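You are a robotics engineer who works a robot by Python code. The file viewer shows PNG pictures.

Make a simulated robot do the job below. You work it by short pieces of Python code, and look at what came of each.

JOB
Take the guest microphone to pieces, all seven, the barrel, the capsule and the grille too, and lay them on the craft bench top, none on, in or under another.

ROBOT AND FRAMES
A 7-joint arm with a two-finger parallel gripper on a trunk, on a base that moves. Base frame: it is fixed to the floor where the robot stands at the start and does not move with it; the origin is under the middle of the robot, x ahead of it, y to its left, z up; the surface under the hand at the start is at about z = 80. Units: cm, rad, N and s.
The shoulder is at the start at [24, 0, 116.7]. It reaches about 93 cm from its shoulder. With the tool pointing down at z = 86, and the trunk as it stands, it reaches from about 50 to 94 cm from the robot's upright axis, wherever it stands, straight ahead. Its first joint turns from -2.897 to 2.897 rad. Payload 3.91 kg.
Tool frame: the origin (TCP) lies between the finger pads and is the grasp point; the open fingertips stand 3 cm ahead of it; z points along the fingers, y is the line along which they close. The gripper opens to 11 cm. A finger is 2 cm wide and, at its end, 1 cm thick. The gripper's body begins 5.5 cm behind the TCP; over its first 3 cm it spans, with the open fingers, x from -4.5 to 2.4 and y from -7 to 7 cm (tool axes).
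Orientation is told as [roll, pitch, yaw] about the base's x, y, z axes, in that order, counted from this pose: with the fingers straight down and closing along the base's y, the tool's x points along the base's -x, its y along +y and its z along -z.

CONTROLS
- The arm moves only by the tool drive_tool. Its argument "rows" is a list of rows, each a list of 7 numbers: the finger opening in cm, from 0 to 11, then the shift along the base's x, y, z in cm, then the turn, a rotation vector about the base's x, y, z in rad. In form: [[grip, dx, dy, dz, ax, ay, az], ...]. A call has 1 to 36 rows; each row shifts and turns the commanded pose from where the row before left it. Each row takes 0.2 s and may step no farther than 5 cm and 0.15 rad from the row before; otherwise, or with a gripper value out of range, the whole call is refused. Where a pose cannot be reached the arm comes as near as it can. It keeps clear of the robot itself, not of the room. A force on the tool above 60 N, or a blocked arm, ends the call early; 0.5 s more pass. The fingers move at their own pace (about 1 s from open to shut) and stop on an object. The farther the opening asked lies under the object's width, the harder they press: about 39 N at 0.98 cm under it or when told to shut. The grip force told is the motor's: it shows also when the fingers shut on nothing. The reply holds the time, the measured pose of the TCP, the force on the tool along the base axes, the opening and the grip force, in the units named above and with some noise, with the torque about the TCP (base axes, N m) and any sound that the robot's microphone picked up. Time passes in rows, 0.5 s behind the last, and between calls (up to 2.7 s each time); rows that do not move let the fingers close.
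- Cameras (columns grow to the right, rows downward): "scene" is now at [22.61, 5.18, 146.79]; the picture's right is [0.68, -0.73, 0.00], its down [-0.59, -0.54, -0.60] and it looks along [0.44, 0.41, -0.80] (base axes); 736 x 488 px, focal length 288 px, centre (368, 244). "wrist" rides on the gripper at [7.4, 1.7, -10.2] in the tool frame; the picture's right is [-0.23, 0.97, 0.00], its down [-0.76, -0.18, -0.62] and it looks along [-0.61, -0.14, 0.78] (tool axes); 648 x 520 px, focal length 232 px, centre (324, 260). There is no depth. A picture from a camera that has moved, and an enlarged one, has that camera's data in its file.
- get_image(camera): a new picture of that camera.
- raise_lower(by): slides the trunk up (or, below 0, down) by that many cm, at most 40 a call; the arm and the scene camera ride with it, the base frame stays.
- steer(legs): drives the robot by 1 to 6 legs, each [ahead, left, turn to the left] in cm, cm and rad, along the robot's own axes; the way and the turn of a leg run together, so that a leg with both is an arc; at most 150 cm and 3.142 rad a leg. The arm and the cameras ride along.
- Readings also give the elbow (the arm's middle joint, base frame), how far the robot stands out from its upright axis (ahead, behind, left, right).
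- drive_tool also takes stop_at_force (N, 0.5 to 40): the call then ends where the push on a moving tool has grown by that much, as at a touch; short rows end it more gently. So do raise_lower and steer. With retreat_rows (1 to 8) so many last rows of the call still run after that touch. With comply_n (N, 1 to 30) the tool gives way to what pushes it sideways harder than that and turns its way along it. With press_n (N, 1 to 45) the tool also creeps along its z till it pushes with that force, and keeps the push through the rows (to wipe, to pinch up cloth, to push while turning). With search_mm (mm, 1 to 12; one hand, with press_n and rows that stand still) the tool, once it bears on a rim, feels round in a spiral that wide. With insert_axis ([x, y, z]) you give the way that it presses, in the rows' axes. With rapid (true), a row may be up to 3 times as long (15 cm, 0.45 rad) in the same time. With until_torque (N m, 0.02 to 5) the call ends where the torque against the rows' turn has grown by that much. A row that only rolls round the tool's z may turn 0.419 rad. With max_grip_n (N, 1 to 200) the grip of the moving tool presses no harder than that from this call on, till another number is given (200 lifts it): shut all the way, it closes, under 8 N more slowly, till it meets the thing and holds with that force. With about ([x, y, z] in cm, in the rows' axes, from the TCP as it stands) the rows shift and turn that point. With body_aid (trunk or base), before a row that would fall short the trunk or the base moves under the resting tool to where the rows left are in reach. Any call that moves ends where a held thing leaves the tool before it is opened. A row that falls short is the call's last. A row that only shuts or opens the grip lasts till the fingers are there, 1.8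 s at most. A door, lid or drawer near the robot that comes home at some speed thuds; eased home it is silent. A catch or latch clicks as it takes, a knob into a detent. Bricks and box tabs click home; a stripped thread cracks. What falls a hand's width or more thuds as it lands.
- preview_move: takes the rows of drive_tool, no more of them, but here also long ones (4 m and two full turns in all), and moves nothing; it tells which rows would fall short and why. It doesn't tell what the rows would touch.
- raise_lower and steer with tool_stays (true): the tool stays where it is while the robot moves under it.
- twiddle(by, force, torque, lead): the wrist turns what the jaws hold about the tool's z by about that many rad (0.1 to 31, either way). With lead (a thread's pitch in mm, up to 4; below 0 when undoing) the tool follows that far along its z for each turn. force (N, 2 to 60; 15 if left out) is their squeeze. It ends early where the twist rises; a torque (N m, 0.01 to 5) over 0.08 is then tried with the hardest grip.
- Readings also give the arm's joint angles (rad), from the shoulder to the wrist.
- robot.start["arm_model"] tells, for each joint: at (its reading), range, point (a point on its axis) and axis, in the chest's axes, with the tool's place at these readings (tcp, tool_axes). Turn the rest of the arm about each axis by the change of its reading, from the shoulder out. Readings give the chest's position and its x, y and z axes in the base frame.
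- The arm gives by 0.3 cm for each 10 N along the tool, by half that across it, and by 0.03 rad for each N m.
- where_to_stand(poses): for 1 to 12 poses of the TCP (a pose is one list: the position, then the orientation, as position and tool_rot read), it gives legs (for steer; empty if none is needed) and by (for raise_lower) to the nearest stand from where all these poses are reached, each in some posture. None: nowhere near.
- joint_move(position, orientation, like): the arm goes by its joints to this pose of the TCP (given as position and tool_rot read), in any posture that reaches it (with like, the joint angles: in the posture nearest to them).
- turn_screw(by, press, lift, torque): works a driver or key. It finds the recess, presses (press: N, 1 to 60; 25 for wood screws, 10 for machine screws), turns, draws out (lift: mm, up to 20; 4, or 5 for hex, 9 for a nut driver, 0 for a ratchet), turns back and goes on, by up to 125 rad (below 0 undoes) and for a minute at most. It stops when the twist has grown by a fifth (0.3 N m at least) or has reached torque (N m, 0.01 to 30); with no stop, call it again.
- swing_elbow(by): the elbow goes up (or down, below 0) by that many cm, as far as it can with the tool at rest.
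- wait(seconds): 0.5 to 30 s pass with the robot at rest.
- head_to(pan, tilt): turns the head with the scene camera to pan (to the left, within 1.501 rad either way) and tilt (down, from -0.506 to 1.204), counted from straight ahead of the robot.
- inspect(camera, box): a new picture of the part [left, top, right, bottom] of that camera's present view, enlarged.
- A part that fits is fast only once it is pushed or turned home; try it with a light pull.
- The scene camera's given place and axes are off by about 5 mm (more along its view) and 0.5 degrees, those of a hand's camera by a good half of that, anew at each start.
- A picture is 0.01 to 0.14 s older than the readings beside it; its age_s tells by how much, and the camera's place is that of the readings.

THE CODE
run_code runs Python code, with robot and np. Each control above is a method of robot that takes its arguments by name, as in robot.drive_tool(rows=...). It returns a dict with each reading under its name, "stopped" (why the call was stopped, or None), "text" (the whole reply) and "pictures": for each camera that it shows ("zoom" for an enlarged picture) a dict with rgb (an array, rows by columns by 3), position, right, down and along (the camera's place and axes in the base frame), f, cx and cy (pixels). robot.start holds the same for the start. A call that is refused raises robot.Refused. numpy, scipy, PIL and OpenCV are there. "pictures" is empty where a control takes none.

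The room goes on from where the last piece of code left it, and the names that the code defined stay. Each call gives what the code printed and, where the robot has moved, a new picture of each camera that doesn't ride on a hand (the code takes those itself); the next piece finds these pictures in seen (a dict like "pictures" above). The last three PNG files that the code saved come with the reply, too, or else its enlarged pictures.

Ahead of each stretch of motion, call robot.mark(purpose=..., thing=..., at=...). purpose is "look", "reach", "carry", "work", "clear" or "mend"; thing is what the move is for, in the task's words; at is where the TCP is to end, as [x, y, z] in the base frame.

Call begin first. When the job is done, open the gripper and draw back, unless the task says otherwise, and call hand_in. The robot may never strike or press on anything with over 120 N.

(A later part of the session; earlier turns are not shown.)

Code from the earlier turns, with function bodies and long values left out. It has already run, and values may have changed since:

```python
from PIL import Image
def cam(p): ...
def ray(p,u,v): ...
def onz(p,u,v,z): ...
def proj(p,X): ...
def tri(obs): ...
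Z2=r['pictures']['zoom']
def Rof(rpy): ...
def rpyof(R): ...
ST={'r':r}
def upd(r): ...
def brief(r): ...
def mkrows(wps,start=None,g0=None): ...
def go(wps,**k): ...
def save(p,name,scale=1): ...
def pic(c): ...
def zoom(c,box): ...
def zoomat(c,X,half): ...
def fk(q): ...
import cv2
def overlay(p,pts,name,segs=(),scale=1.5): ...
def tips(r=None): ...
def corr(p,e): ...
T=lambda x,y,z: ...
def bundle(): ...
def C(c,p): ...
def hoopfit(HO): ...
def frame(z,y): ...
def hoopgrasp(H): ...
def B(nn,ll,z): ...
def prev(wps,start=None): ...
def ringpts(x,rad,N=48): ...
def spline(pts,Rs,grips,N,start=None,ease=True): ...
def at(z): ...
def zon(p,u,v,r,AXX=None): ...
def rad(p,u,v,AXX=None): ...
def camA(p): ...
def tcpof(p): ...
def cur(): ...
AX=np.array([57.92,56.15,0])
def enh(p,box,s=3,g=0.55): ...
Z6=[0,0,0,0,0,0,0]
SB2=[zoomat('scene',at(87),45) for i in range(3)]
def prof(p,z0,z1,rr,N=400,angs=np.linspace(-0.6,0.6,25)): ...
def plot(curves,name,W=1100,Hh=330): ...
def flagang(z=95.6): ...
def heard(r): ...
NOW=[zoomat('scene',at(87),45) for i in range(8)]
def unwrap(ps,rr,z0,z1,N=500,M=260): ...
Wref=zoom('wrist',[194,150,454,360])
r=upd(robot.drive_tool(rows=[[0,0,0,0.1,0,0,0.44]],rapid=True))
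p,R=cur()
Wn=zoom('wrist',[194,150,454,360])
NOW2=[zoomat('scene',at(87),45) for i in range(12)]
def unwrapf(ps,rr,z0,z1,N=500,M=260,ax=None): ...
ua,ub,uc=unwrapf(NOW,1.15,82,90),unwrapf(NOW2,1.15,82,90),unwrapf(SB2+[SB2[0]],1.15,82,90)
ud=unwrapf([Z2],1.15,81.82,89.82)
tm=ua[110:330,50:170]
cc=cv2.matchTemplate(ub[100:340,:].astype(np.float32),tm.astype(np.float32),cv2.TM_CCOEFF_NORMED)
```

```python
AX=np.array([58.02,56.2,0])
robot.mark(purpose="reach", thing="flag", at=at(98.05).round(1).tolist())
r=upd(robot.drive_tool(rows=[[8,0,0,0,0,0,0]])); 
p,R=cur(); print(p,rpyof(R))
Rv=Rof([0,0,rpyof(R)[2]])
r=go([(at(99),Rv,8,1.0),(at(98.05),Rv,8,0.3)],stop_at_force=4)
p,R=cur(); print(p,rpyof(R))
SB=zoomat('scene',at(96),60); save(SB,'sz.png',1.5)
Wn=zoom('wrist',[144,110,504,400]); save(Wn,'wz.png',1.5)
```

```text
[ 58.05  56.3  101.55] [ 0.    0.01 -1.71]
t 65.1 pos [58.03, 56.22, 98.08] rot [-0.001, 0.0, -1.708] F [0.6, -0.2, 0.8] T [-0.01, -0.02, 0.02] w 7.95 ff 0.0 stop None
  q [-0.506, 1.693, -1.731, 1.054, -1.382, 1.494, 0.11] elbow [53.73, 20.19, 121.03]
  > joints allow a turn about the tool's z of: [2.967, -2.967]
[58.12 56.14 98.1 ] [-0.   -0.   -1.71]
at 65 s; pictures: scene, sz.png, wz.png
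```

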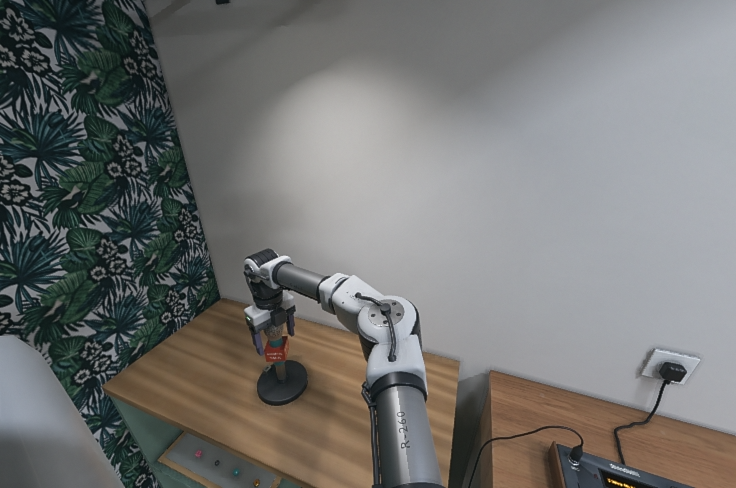

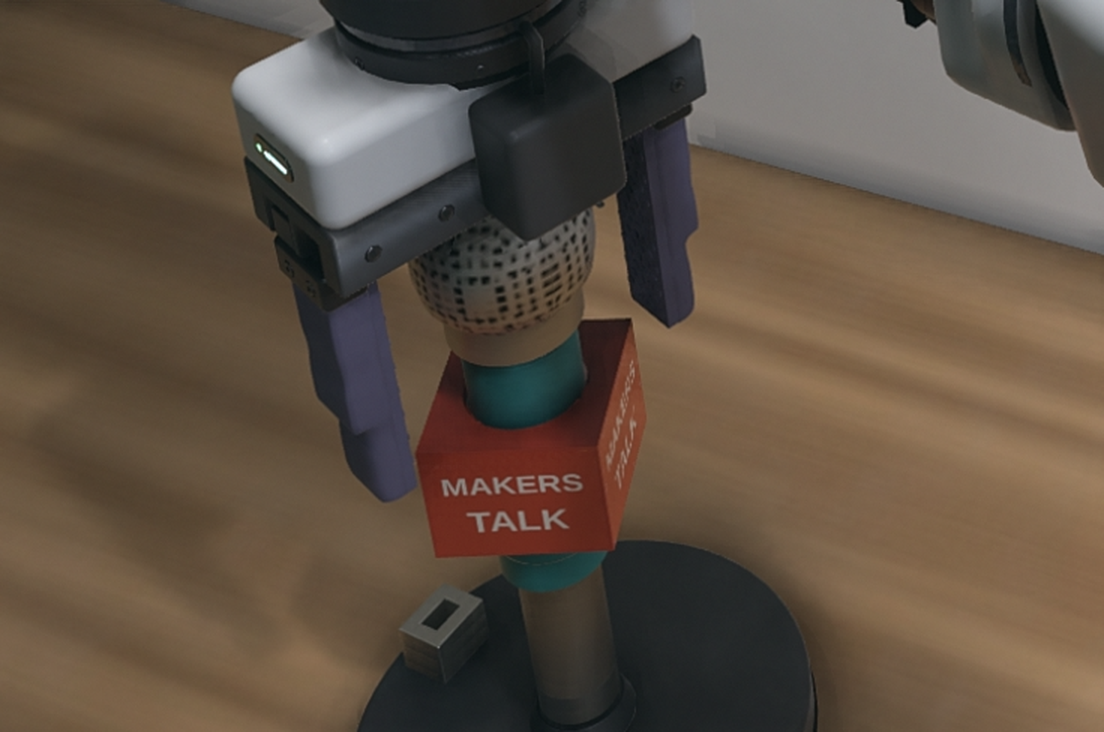

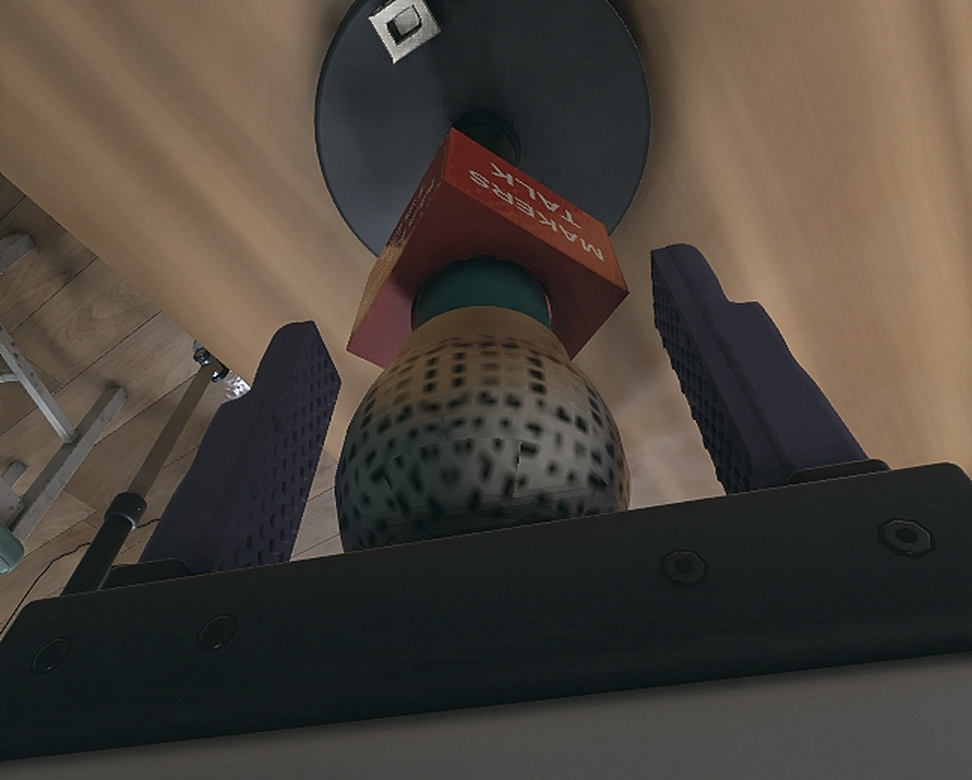

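```python
robot.mark(purpose="work", thing="flag", at=at(98.05).round(1).tolist())
r=upd(robot.drive_tool(rows=[Z6]*2,max_grip_n=25)); brief(r)
Wref=zoom('wrist',[174,110,474,350])
r=upd(robot.drive_tool(rows=[[0,0,0,-0.003,0,0,-0.1]]*4)); brief(r)
Wn=zoom('wrist',[174,110,474,350])
Image.fromarray(np.hstack([Wref['rgb'][:,100:550],Wn['rgb'][:,100:550]])).resize((1350,780)).save('a.png')
```

```text
t 66.5 pos [58.03, 56.22, 98.09] rot [-0.001, 0.0, -1.708] F [1.3, 0.3, 0.9] T [0.0, 0.01, 0.03] w 6.95 ff 23.2 stop None
  q [-0.506, 1.693, -1.731, 1.054, -1.382, 1.494, 0.108] elbow [53.73, 20.19, 121.03]
  > mean force: [-0.22, 0.11, -0.04]
  > joints allow a turn about the tool's z of: [2.967, -2.967]
t 67.7 pos [58.01, 56.19, 98.07] rot [-0.004, -0.002, -2.107] F [0.4, 0.4, 0.4] T [0.0, -0.03, 0.04] w 6.95 ff 23.1 stop None
  q [-0.506, 1.702, -1.747, 1.056, -1.367, 1.484, 0.508] elbow [53.79, 20.77, 121.1]
  > joints allow a turn about the tool's z of: [2.443, -3.491]
at 68 s; pictures: scene, a.png
```

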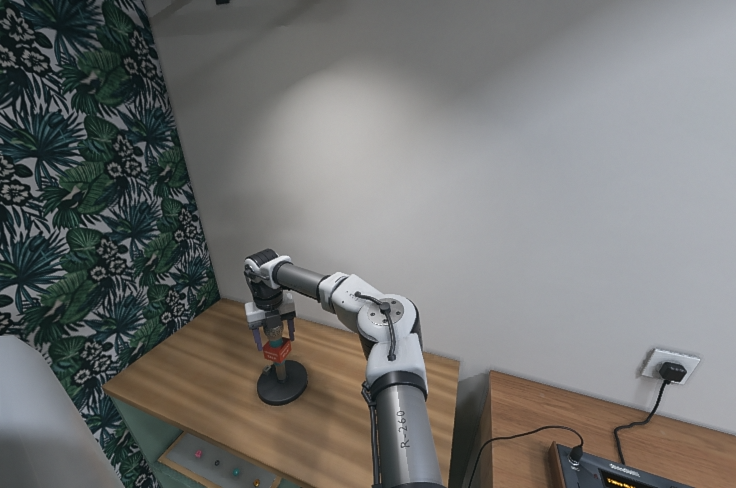

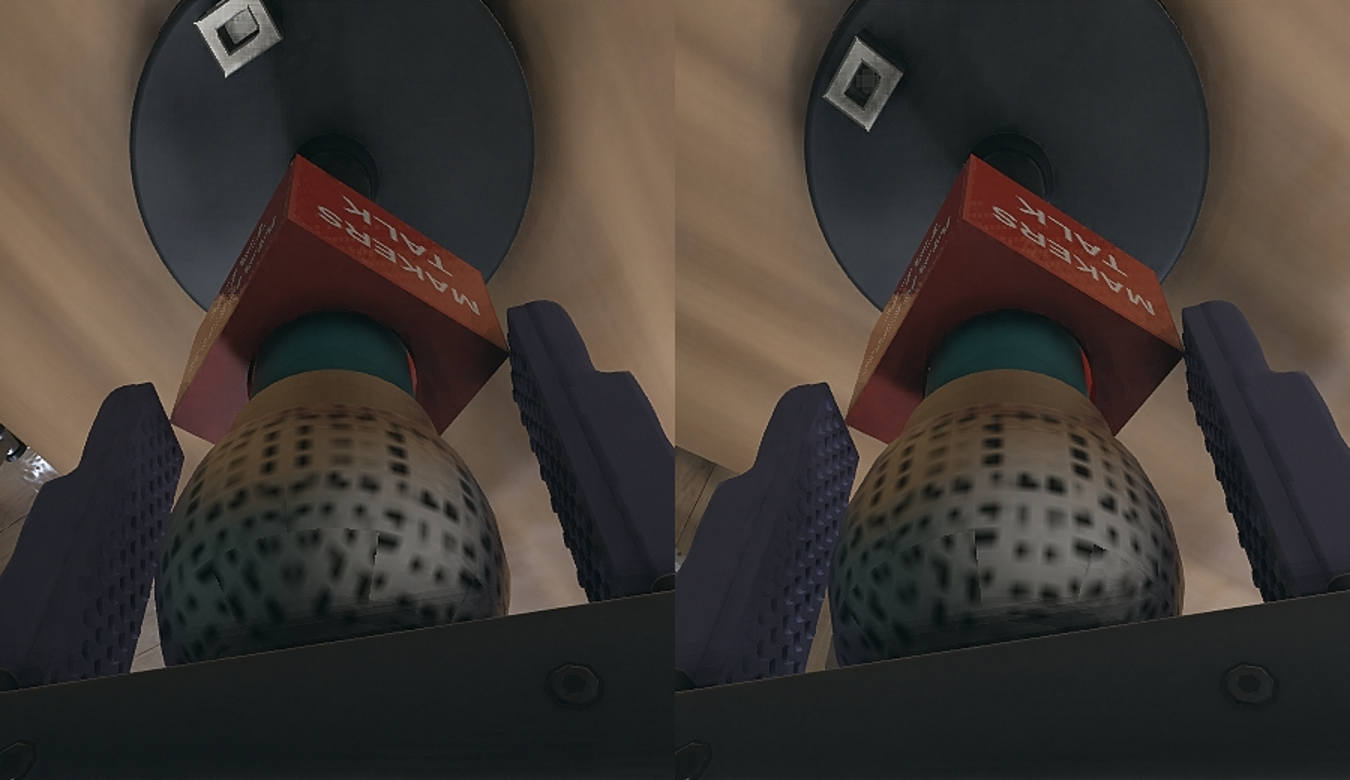

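```python
p,R=cur()
robot.mark(purpose="look", thing="barrel under the flag", at=(p+[0,0,2.1]).round(1).tolist())
r=go([(p+[0,0,2.1],None,0,0.35)],stop_at_force=4)
ims=[zoomat('scene',at(93),42) for i in range(4)]
m=dict(ims[0]); m['rgb']=np.mean([i['rgb'] for i in ims],axis=0).astype(np.uint8); SU=m
Image.fromarray(enh(m,(150,0,600,488),2,0.7)).save('c.png')
Wn=zoom('wrist',[174,110,474,350]); save(Wn,'wz.png',1.5)
```

```text
t 69.4 pos [57.93, 56.27, 100.03] rot [-0.001, 0.0, -2.104] F [0.2, 0.2, -0.8] T [0.03, 0.0, -0.02] w 6.95 ff 22.8 stop None
  q [-0.51, 1.728, -1.731, 1.049, -1.351, 1.511, 0.503] elbow [53.69, 20.65, 122.07]
  > joints allow a turn about the tool's z of: [2.618, -3.491]
at 69 s; pictures: scene, c.png, wz.png
```

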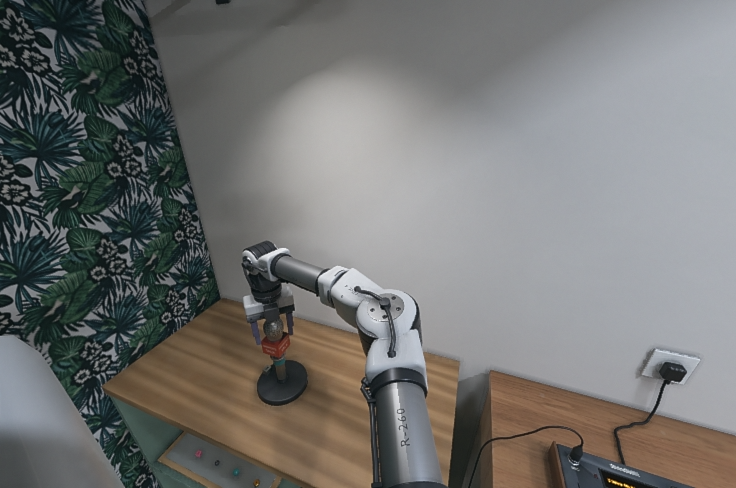

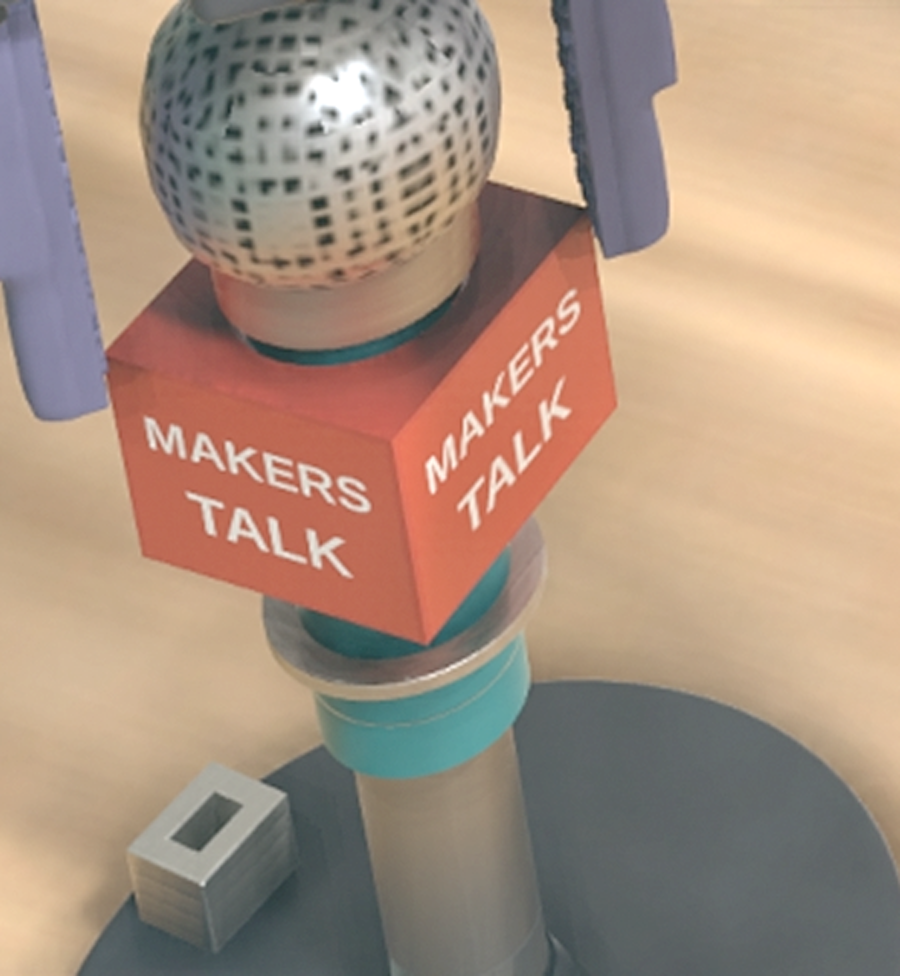

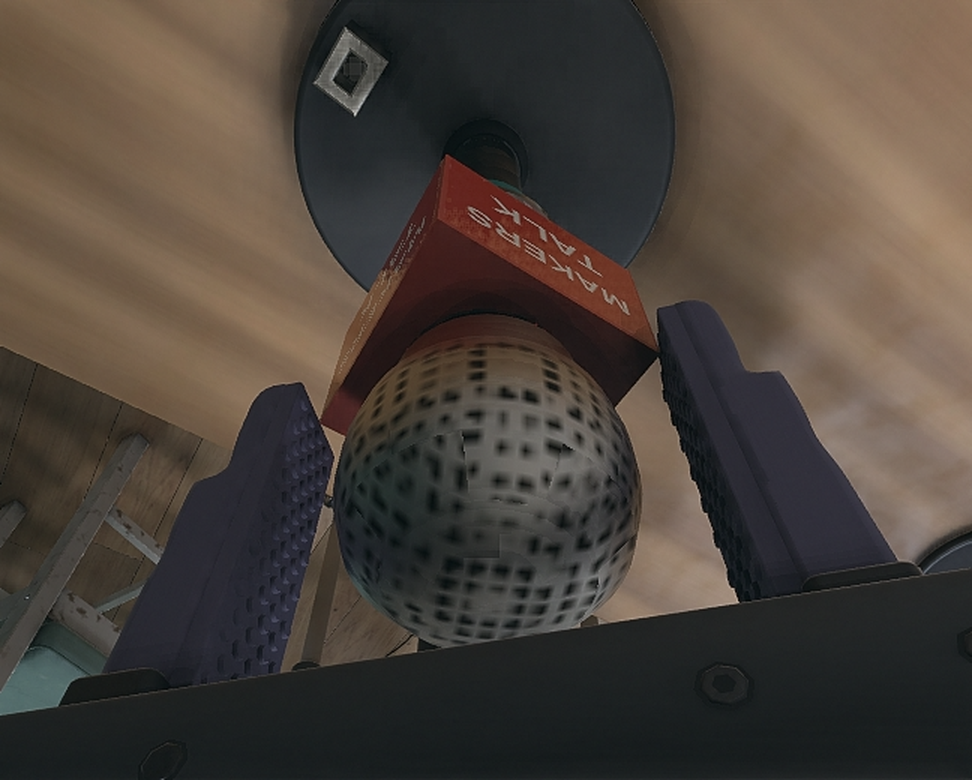

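```python
robot.mark(purpose="mend", thing="flag", at=at(98.1).round(1).tolist())
Rv=Rof([0,0,-1.707])
r=go([(at(98.12),Rv,0,0.5,0.1)])
r=upd(robot.drive_tool(rows=[[7.6,0,0,0,0,0,0]]))
robot.mark(purpose="mend", thing="barrel", at=at(101.7).round(1).tolist())
r=go([(at(101.7),Rv,7.6,1.3)])
r=upd(robot.drive_tool(rows=[Z6]*2,max_grip_n=30)); brief(r)
r=upd(robot.drive_tool(rows=[[0,0,0,-0.003,0,0,-0.1]]*4+[[0,0,0,0,0,0,-0.025]]*2)); brief(r)
p,R=cur(); print(p,rpyof(R))
Wn=zoom('wrist',[194,150,454,360]); save(Wn,'wz.png',1.5)
SB=zoomat('scene',at(97),42); save(SB,'sz.png',1.5)
```

```text
t 70.7 pos [57.96, 56.2, 98.14] rot [0.001, 0.004, -1.71] F [-0.1, 0.1, 0.3] T [0.03, -0.02, 0.01] w 6.95 ff 22.7 stop None
  q [-0.501, 1.693, -1.73, 1.065, -1.388, 1.489, 0.117] elbow [53.63, 20.19, 120.76]
  > joints allow a turn about the tool's z of: [2.967, -2.967]
t 72.5 pos [57.97, 56.35, 101.78] rot [-0.008, -0.002, -1.702] F [0.8, 0.3, -1.0] T [0.0, 0.02, -0.01] w 7.54 ff 0.1 stop None
  q [-0.513, 1.737, -1.7, 1.033, -1.356, 1.546, 0.093] elbow [53.35, 20.36, 122.56]
  > joints allow a turn about the tool's z of: [2.967, -2.967]
t 74.0 pos [58.04, 56.37, 101.77] rot [-0.007, -0.003, -1.708] F [-0.3, 0.2, -0.7] T [0.0, -0.04, 0.0] w 4.79 ff 26.6 stop None
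  q [-0.513, 1.737, -1.7, 1.031, -1.354, 1.546, 0.096] elbow [53.35, 20.36, 122.56]
  > mean force: [0.05, 0.04, -0.1]
  > joints allow a turn about the tool's z of: [2.967, -2.967]
t 75.5 pos [58.07, 56.37, 101.76] rot [-0.007, -0.002, -2.148] F [0.4, 0.0, 2.0] T [0.16, 0.09, 0.3] w 4.79 ff 26.7 stop None
  q [-0.513, 1.747, -1.721, 1.031, -1.335, 1.532, 0.536] elbow [53.51, 20.36, 122.79]
  > joints allow a turn about the tool's z of: [2.443, -3.491]
[ 58.08  56.19 101.86] [-0.   -0.   -2.15]
at 75 s; pictures: scene, wz.png, sz.png
```

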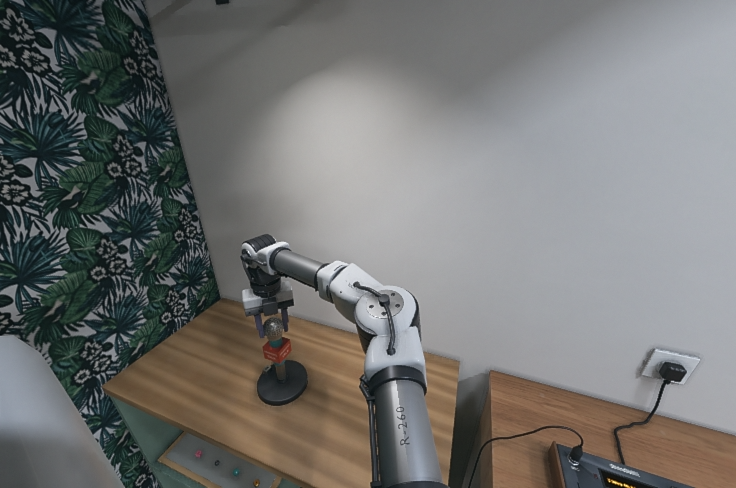

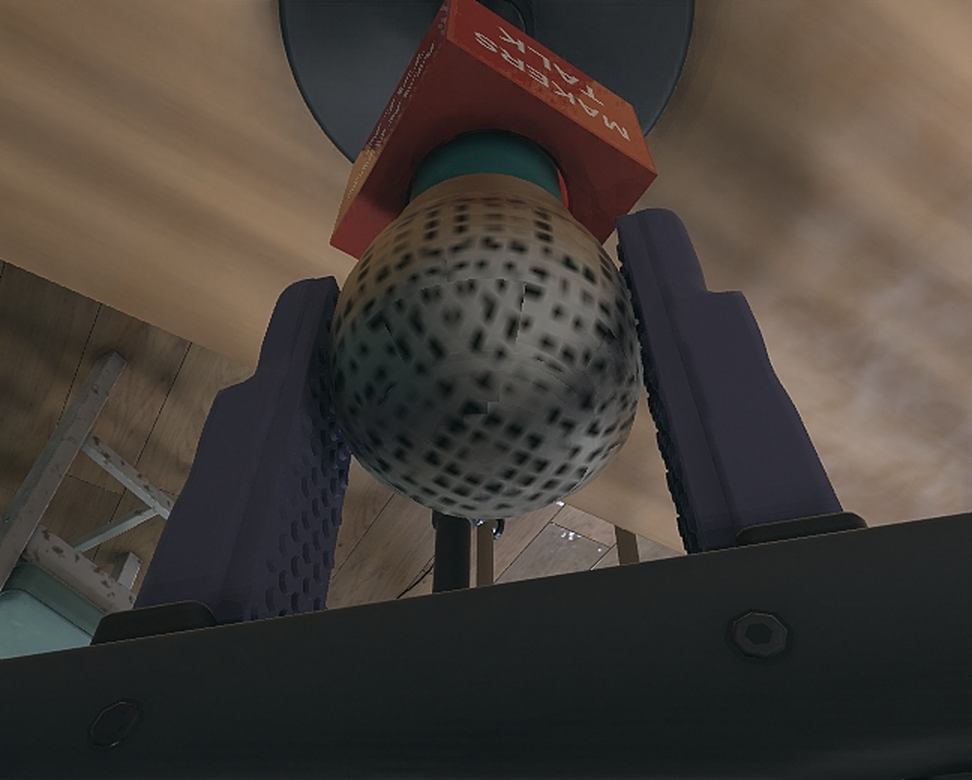

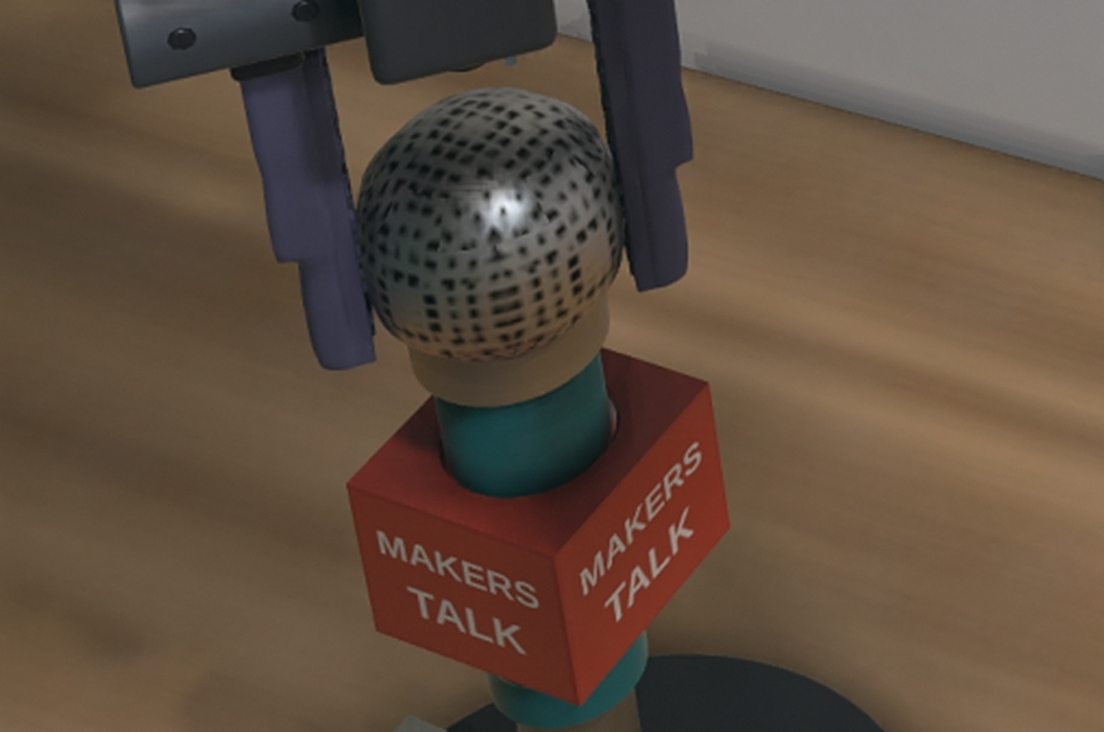

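```python
robot.mark(purpose="work", thing="grille", at=at(101.6).round(1).tolist())
SA=zoomat('scene',at(96),42)
r=upd(robot.drive_tool(rows=[[0,0,0,-0.2,0,0,0]]*5+[Z6]*2,max_grip_n=200)); brief(r)
SB=zoomat('scene',at(96),42)
Wref=zoom('wrist',[194,150,454,360])
r=upd(robot.drive_tool(rows=[[0,0,0,0,0,0,0.04]]*3)); brief(r)
p,R=cur(); print(p,rpyof(R))
Wn=zoom('wrist',[194,150,454,360])
Image.fromarray(np.hstack([Wref['rgb'][:,100:550],Wn['rgb'][:,100:550]])).resize((1350,780)).save('a.png')
Image.fromarray(np.hstack([enh(SA,(220,0,520,488),1.8,0.7),enh(SB,(220,0,520,488),1.8,0.7)])).save('b.png')
```

```text
t 76.9 pos [58.06, 56.33, 101.75] rot [-0.007, 0.003, -2.15] F [2.4, 0.8, 21.0] T [-0.14, 0.04, 0.29] w 4.76 ff 38.3 stop None
  q [-0.513, 1.745, -1.721, 1.031, -1.339, 1.529, 0.538] elbow [53.51, 20.36, 122.79]
  > mean force: [2.04, 0.46, 21.29]
  > joints allow a turn about the tool's z of: [2.443, -3.491]
t 77.9 pos [58.06, 56.32, 101.75] rot [-0.005, 0.004, -2.048] F [0.9, 0.7, 21.6] T [-0.23, 0.07, -0.29] w 4.76 ff 38.5 stop None
  q [-0.513, 1.744, -1.716, 1.033, -1.344, 1.532, 0.435] elbow [53.3, 20.54, 122.44]
  > joints allow a turn about the tool's z of: [2.618, -3.316]
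[ 57.97  56.17 101.79] [-0.01  0.   -2.05]
at 78 s; pictures: scene, a.png, b.png
```

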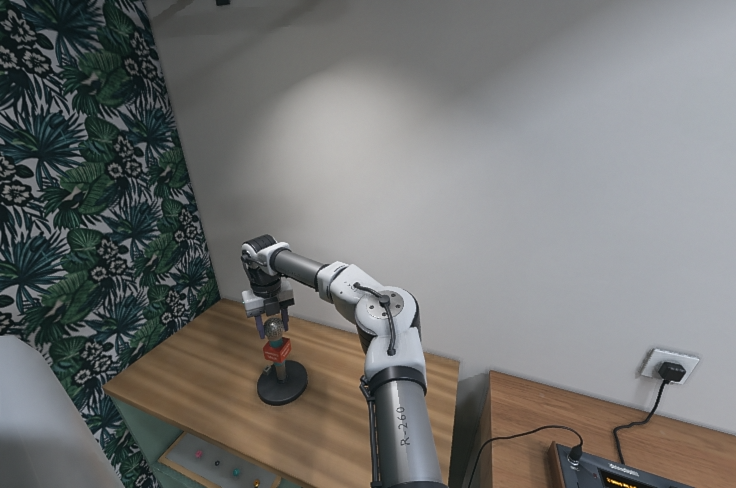

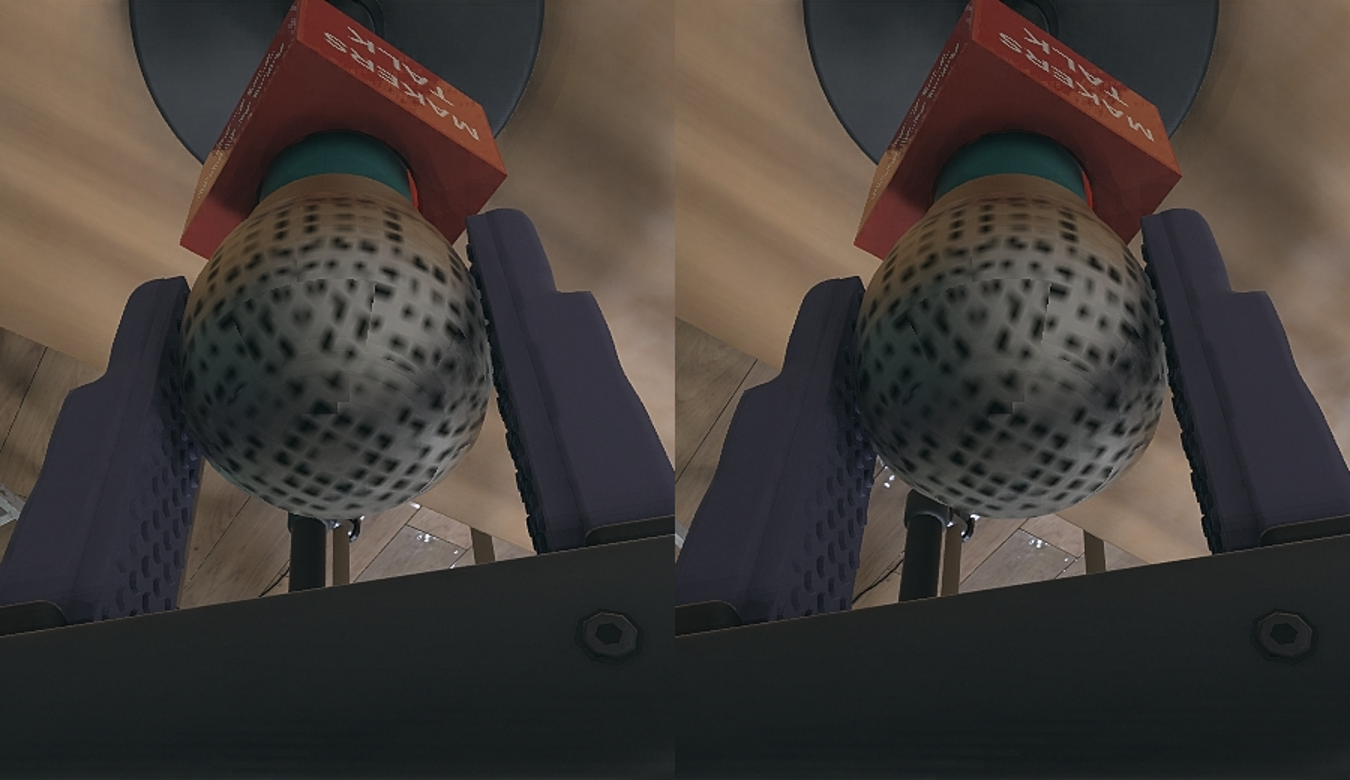

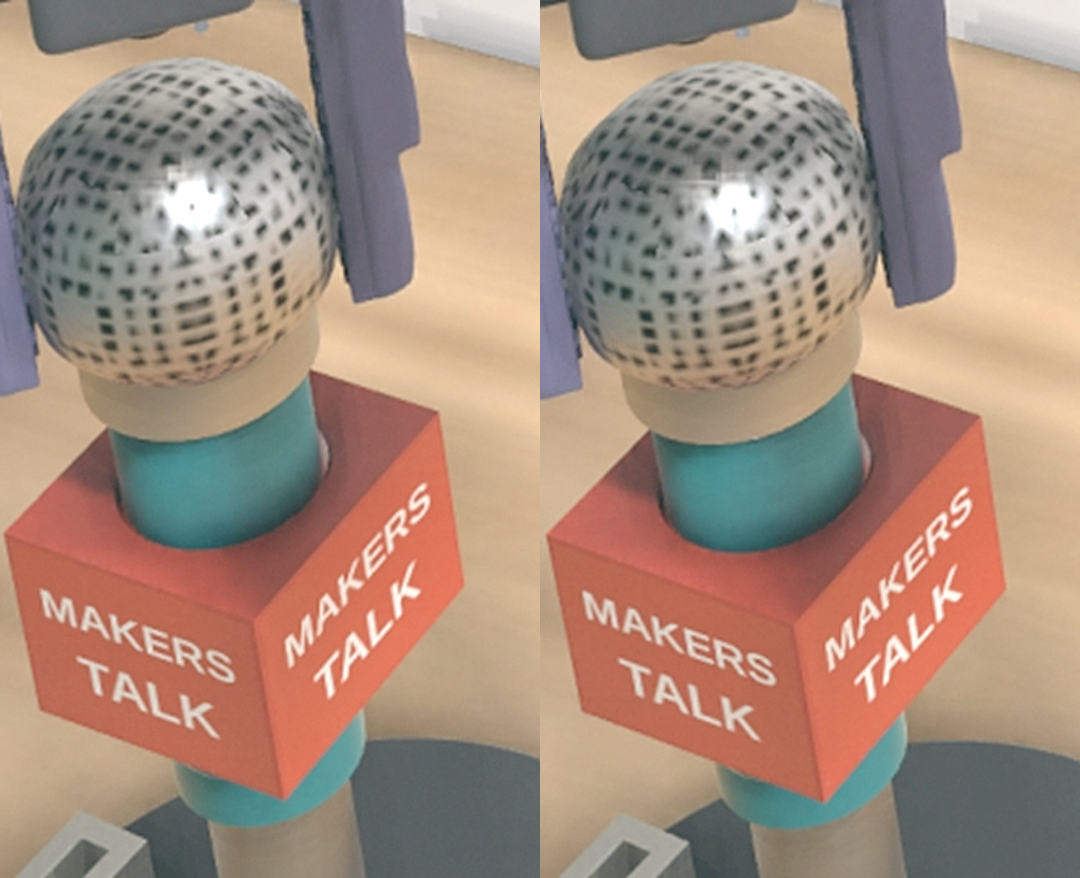

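```python
AX=np.array([58.03,56.22,0])
def boxpts(x0,x1,y0,y1,z0,z1,d=0.12):
    g=np.stack(np.meshgrid(*[np.linspace(a,b,max(2,int(abs(b-a)/d)+1)) for a,b in((x0,x1),(y0,y1),(z0,z1))]),-1).reshape(-1,3)
    on=(np.isclose(g[:,0],x0)|np.isclose(g[:,0],x1)|np.isclose(g[:,1],y0)|np.isclose(g[:,1],y1)|np.isclose(g[:,2],z0)|np.isclose(g[:,2],z1))
    return g[on]
FING=np.vstack([boxpts(-0.97,0.97,0,1.0,0.8,3,0.08),boxpts(-0.97,0.97,0,1.6,-5.5,0.8,0.15)])
BODY=np.vstack([boxpts(-4.5,2.4,-7,7,-14,-5.5,0.4),boxpts(5.5,10,-1,4,-13,-8.5,0.4)])
def hand(p,R,w):
    L=FING+[0,w/2,0]; Rr=L*[1,-1,1]
    return [p+X@R.T for X in (L,Rr,BODY)]
FLAG=dict(a=0.15,on=True)
def sd_mic(X):
    q=X-AX; rr=np.hypot(q[:,0],q[:,1]); z=q[:,2]
    def cyl(r,z0,z1):
        a=rr-r;b=np.maximum(z0-z,z-z1); return np.hypot(np.maximum(a,0),np.maximum(b,0))+np.minimum(np.maximum(a,b),0)
    out=dict(ball=np.hypot(rr,z-100.75)-2.43,collar=cyl(1.83,97.95,99.3),barrel=cyl(1.6,89.2,98))
    c,s=np.cos(FLAG['a']),np.sin(FLAG['a']); e=np.abs(np.c_[q[:,0]*c+q[:,1]*s,-q[:,0]*s+q[:,1]*c,z-93.9])-[2.45,2.45,1.7]
    out['flag']=np.linalg.norm(np.maximum(e,0),axis=1)+np.minimum(e.max(1),0)
    return {k:round(float(v.min()),2) for k,v in out.items()}
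def pinch(psi,d,zA=97.4,zB=98.45,rA=1.6,rB=1.83,pitch=np.radians(50)):
    u=np.array([np.cos(psi),np.sin(psi),0]); l=np.array([-u[1],u[0],0]); k=np.array([0,0,1.])
    A=AX-d*u-np.sqrt(rA**2-d*d)*l+zA*k; B_=AX-d*u+np.sqrt(rB**2-d*d)*l+zB*k
    y=B_-A; w=np.linalg.norm(y); y/=w; kk=np.cross(u,y)
    R=frame(np.cos(pitch)*u-np.sin(pitch)*kk,y)
    return (A+B_)/2-R@np.array([-0.97,0,3]),R,w,A,B_,u
for pit in (35,45,55):
    Pq,Rq,wq,A_,B_,u_=pinch(-0.4,0.9,pitch=np.radians(pit))
    print(pit,Pq,rpyof(Rq),wq)
    for X in hand(Pq,Rq,wq): print('  ',sd_mic(X))
```

```text
35 [54.36 57.58 98.8 ] [ 0.56 -0.88 -0.85] 3.0995355424604862
   {'ball': 0.39, 'collar': -0.0, 'barrel': 0.45, 'flag': 1.42}
   {'ball': 1.19, 'collar': 0.29, 'barrel': 0.0, 'flag': 0.07}
   {'ball': 5.26, 'collar': 6.93, 'barrel': 7.82, 'flag': 7.86}
45 [54.48 57.34 99.28] [ 0.47 -0.73 -0.73] 3.0995355424604862
   {'ball': 0.22, 'collar': -0.0, 'barrel': 0.47, 'flag': 1.64}
   {'ball': 1.06, 'collar': 0.21, 'barrel': 0.0, 'flag': 0.38}
   {'ball': 4.8, 'collar': 6.83, 'barrel': 7.86, 'flag': 8.46}
55 [54.69 57.08 99.71] [ 0.41 -0.57 -0.63] 3.0995355424604862
   {'ball': -0.03, 'collar': -0.0, 'barrel': 0.49, 'flag': 1.88}
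   {'ball': 0.87, 'collar': 0.14, 'barrel': 0.0, 'flag': 0.71}
   {'ball': 4.37, 'collar': 6.76, 'barrel': 7.9, 'flag': 9.06}
at 78 s; pictures: none, as the robot has not moved
```

```python
r=upd(robot.drive_tool(rows=[[0,0,0,0.24,0,0,-0.035]]*4)); brief(r)
r=upd(robot.drive_tool(rows=[[6.5,0,0,0,0,0,0]]))
PIT=np.radians(42)
Pq,Rq,wq,A_,B_,u_=pinch(-0.4,0.9,pitch=PIT)
p,R=cur()
robot.mark(purpose="reach", thing="grille", at=Pq.round(1).tolist())
rows,Ps,RR=spline([p+[-0.3,0,4.5],Pq-3.5*u_+[0,0,5],Pq-1.8*u_],[(0.15,None),(0.9,Rq)],[(0,6.5),(0.5,6.5),(0.8,4.4),(1,4.4)],20)
gs=[6.5]+[x[0] for x in rows]
print([min(min(sd_mic(X).values()) for X in hand(a_,b_,g)) for a_,b_,g in zip(Ps,RR,gs)])
print(robot.preview_move(rows=rows)['text'])
```

```text
t 78.9 pos [58.05, 56.35, 101.75] rot [-0.003, 0.003, -2.167] F [4.0, 0.0, 5.8] T [-0.02, 0.03, 0.27] w 4.76 ff 38.3 stop None
  q [-0.511, 1.751, -1.723, 1.04, -1.339, 1.531, 0.559] elbow [53.54, 20.27, 122.82]
  > joints allow a turn about the tool's z of: [2.443, -3.491]
max step 1.54 0.15 knots [0.   0.26 0.69 1.  ]
[0.81, 0.82, 0.81, 0.93, 1.26, 1.55, 1.53, 1.51, 1.81, 1.32, 1.17, 1.38, 1.86, 2.16, 2.14, 2.04, 1.97, 1.95, 1.76, 1.64, 1.57]
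every row is in reach
at 81 s; pictures: scene
```

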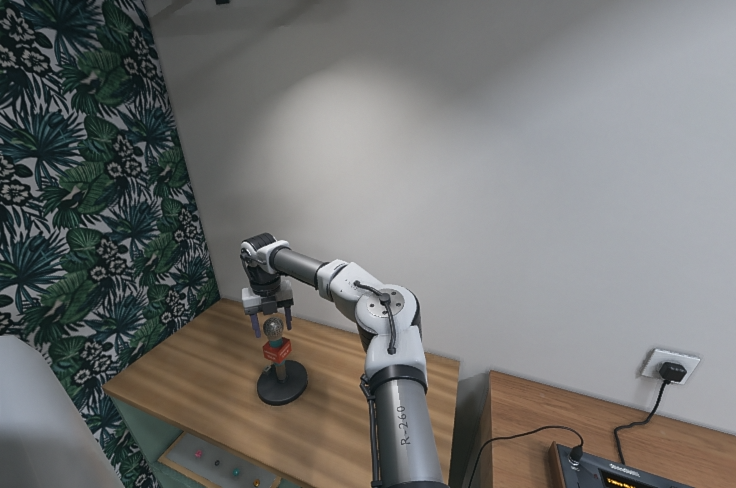

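```python
rows,Ps,RR=spline([p+[-0.3,0,4.5],Pq-3.5*u_+[0,0,5],Pq-1.8*u_],[(0.15,None),(0.9,Rq)],[(0,6.5),(0.5,6.5),(0.8,4.4),(1,4.4)],22)
r=upd(robot.drive_tool(rows=rows)); brief(r)
def circ(r_,z,N=36): return [AX+[r_*np.cos(q),r_*np.sin(q),z] for q in np.linspace(0,2*np.pi,N,endpoint=False)]
def tips2(w=None):
    p,R=cur(); return tips(dict(position=p,tool_rot=rpyof(R),gripper_width=w or ST['r']['gripper_width']))
WP=zoomat('wrist',at(96),130); overlay(C('w',WP),circ(1.83,97.95)+circ(1.6,95.6)+circ(2.43,100.75),'wz.png',tips2())
SP=zoomat('scene',at(97),42); overlay(C('s',SP),circ(1.83,97.95)+circ(1.6,95.6),'sz.png',tips2())
save(pic('wrist'),'w.png',1.5)
p,R=cur(); print(p,Pq-1.8*u_,rpyof(R),rpyof(Rq))
```

```text
max step 1.4 0.137 knots [0.   0.26 0.69 1.  ]
t 86.3 pos [52.88, 58.11, 98.68] rot [0.5, -0.779, -0.766] F [0.0, 0.1, -0.4] T [0.02, 0.0, -0.01] w 4.46 ff 0.0 stop None
  q [-0.815, 1.857, -2.136, 1.312, -1.876, 1.628, -0.489] elbow [45.93, 27.57, 125.04]
  > joints allow a turn about the tool's z of: [3.665, -2.443]
[52.69 58.   98.74] [52.77 58.12 99.14] [ 0.5  -0.78 -0.76] [ 0.49 -0.77 -0.76]
at 86 s; pictures: scene, wz.png, sz.png, w.png
```

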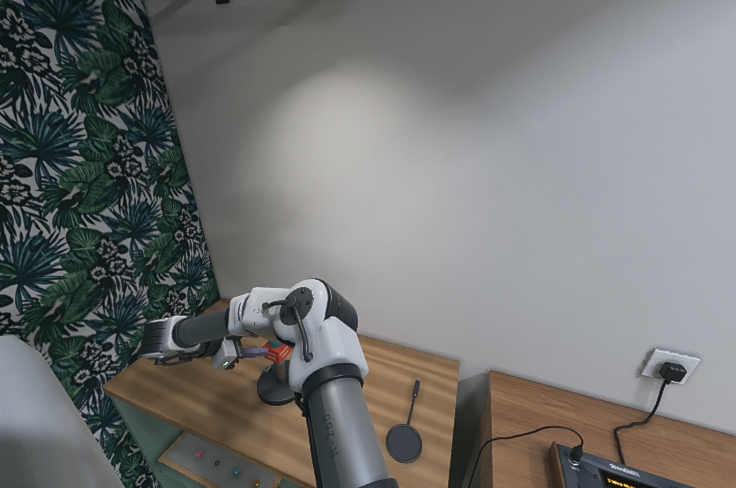

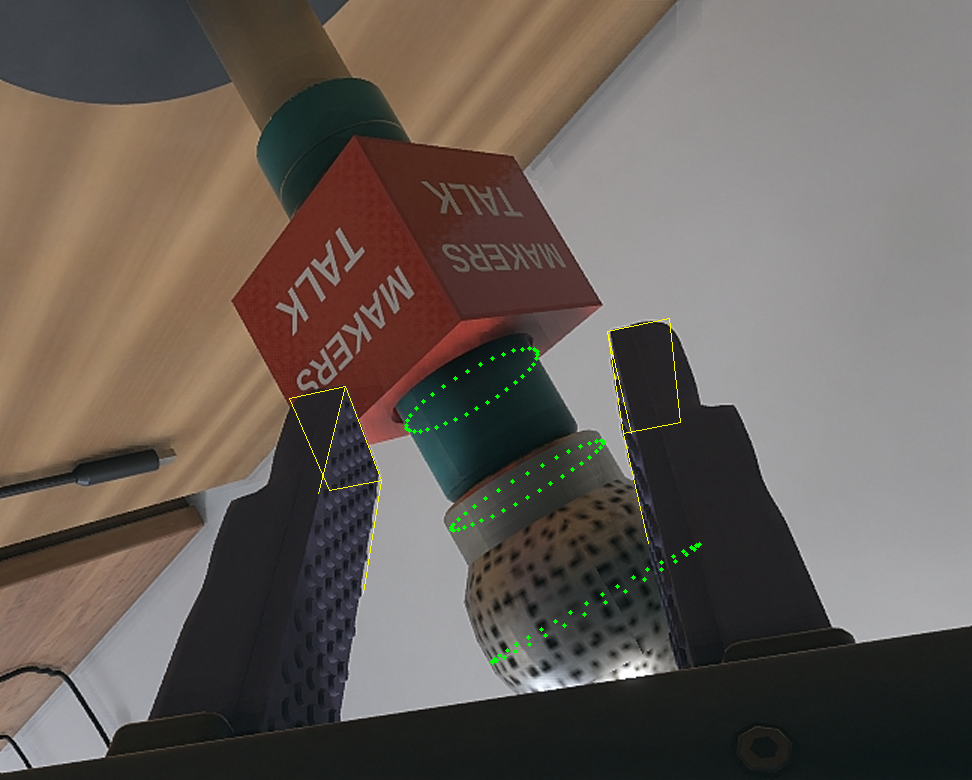

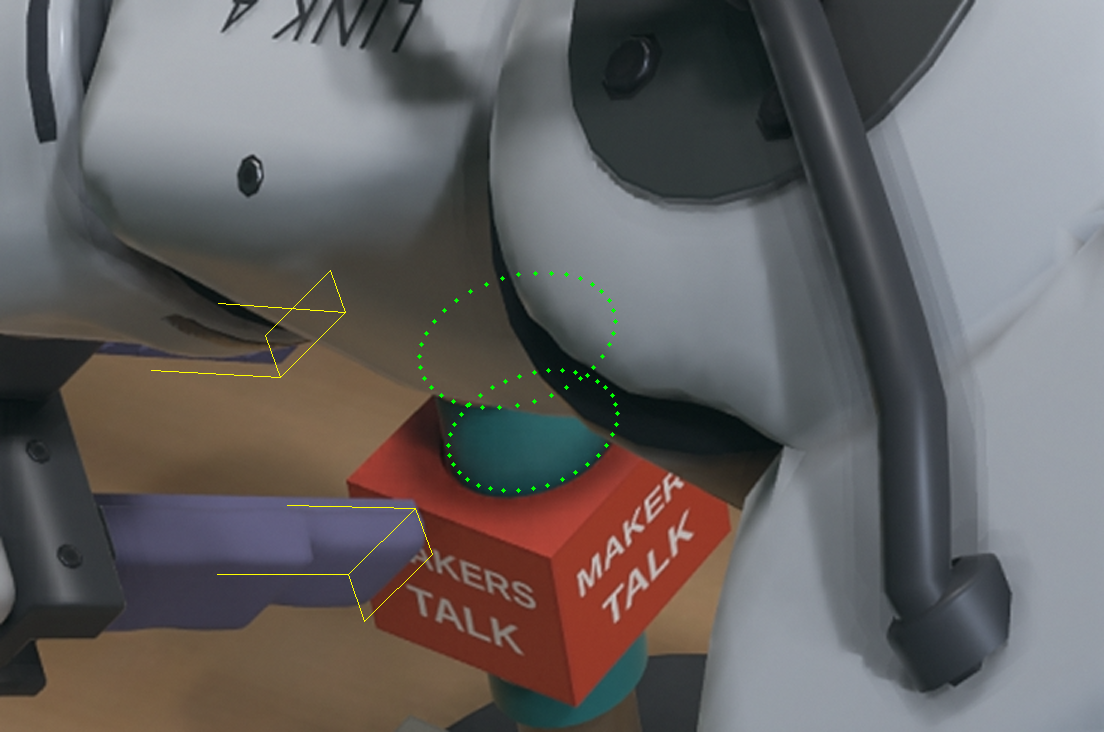

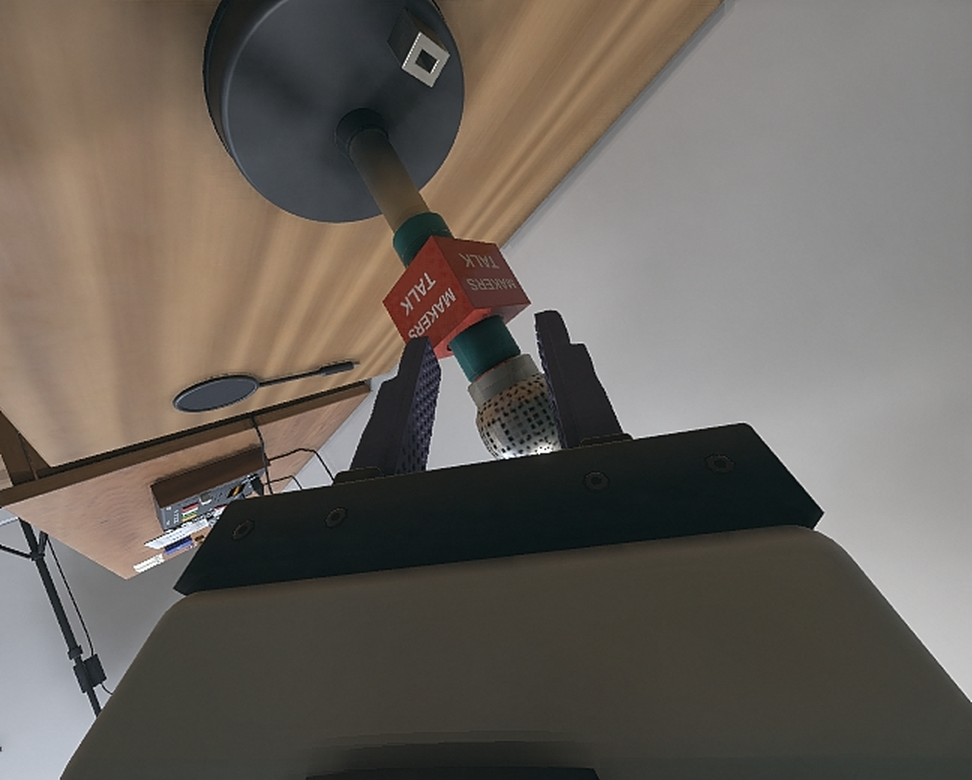

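```python
WQ=zoomat('wrist',at(97.5),55); Image.fromarray(enh(WQ,(0,0,648,520),1.5,0.7)).save('a.png')
WQ2=zoomat('wrist',at(87),75); Image.fromarray(enh(WQ2,(0,0,648,520),1.5,0.6)).save('b.png')
wp=C('w',WP)
for nme,(u,v) in dict(barL1=(415,443),barL2=(452,498),barR1=(535,353),barR2=(575,428),colLb=(444,519),colRb=(600,434),colLt=(469,567),colRt=(622,480),ballL=(467,610),tealL=(258,160),tealR=(380,90),postL=(215,45),postR=(325,25)).items(): print(nme,rad(wp,u/1.5,v/1.5))
```

```text
barL1 (1.59, 95.99)
barL2 (1.49, 97.4)
barR1 (1.55, 95.62)
barR2 (1.48, 97.42)
colLb (1.85, 97.71)
colRb (1.86, 97.8)
colLt (1.88, 98.84)
colRt (1.77, 98.85)
ballL (2.35, 99.6)
tealL (1.55, 88.72)
tealR (1.55, 88.81)
postL (1.12, 85.8)
postR (1.23, 86.8)
at 86 s; pictures: a.png, b.png
```

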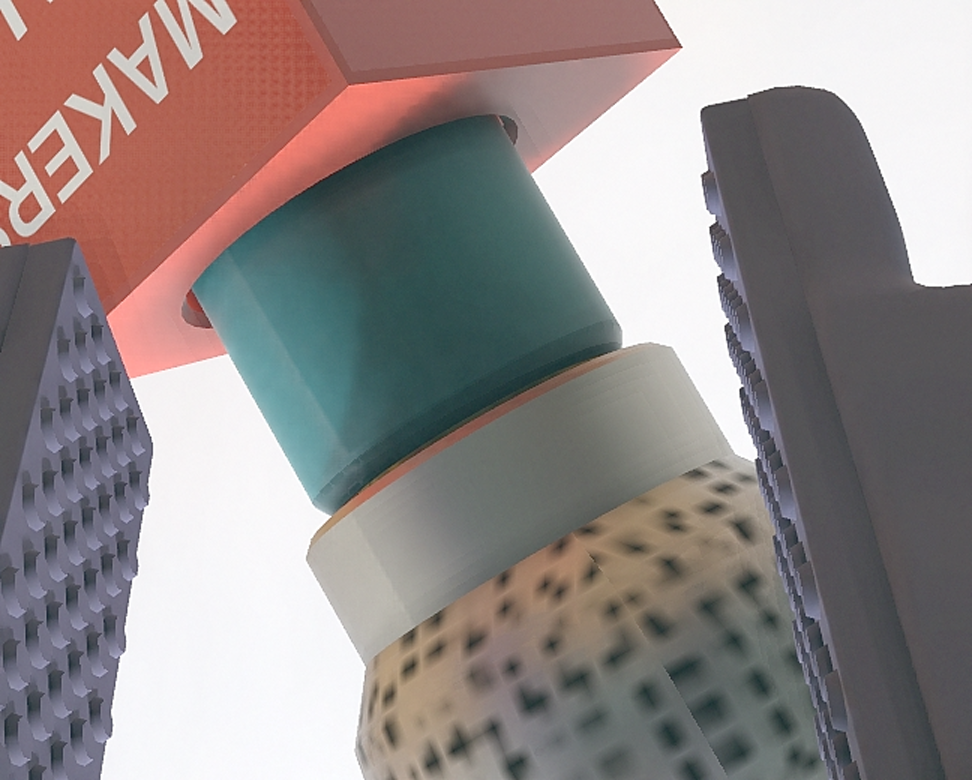

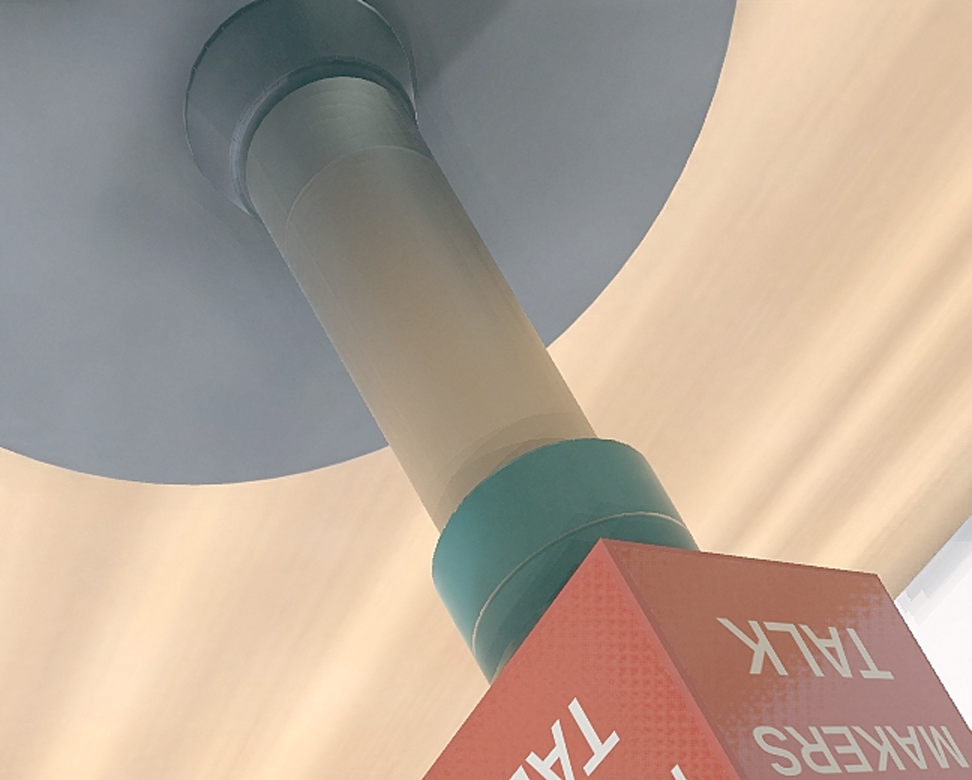

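```python
Pq,Rq,wq,A_,B_,u_=pinch(-0.4,0.85,zA=97.15,zB=98.25,rA=1.55,rB=1.85,pitch=PIT)
print(Pq,wq)
Wm0=WQ
r=go([(Pq,Rq,3.9,0.45)],stop_at_force=3)
p,R=cur(); print(p-Pq,rpyof(R)-rpyof(Rq))
WP=zoomat('wrist',at(97.5),70); overlay(C('w',WP),circ(1.85,97.75)+circ(1.55,95.4)+[A_,B_],'wz.png',tips2())
SP=zoomat('scene',at(97),42); overlay(C('s',SP),[A_,B_],'sz.png',tips2())
```

```text
[54.49 57.42 98.9 ] 3.138403645777847
t 87.7 pos [54.49, 57.51, 98.74] rot [0.503, -0.77, -0.768] F [0.0, -0.6, 0.1] T [-0.02, 0.02, 0.02] w 3.94 ff 0.1 stop None
  q [-0.778, 1.866, -2.136, 1.325, -1.885, 1.602, -0.497] elbow [47.05, 26.95, 125.39]
  > joints allow a turn about the tool's z of: [3.84, -2.443]
[ 0.05 -0.03 -0.09] [-0.01  0.    0.  ]
at 88 s; pictures: scene, wz.png, sz.png
```

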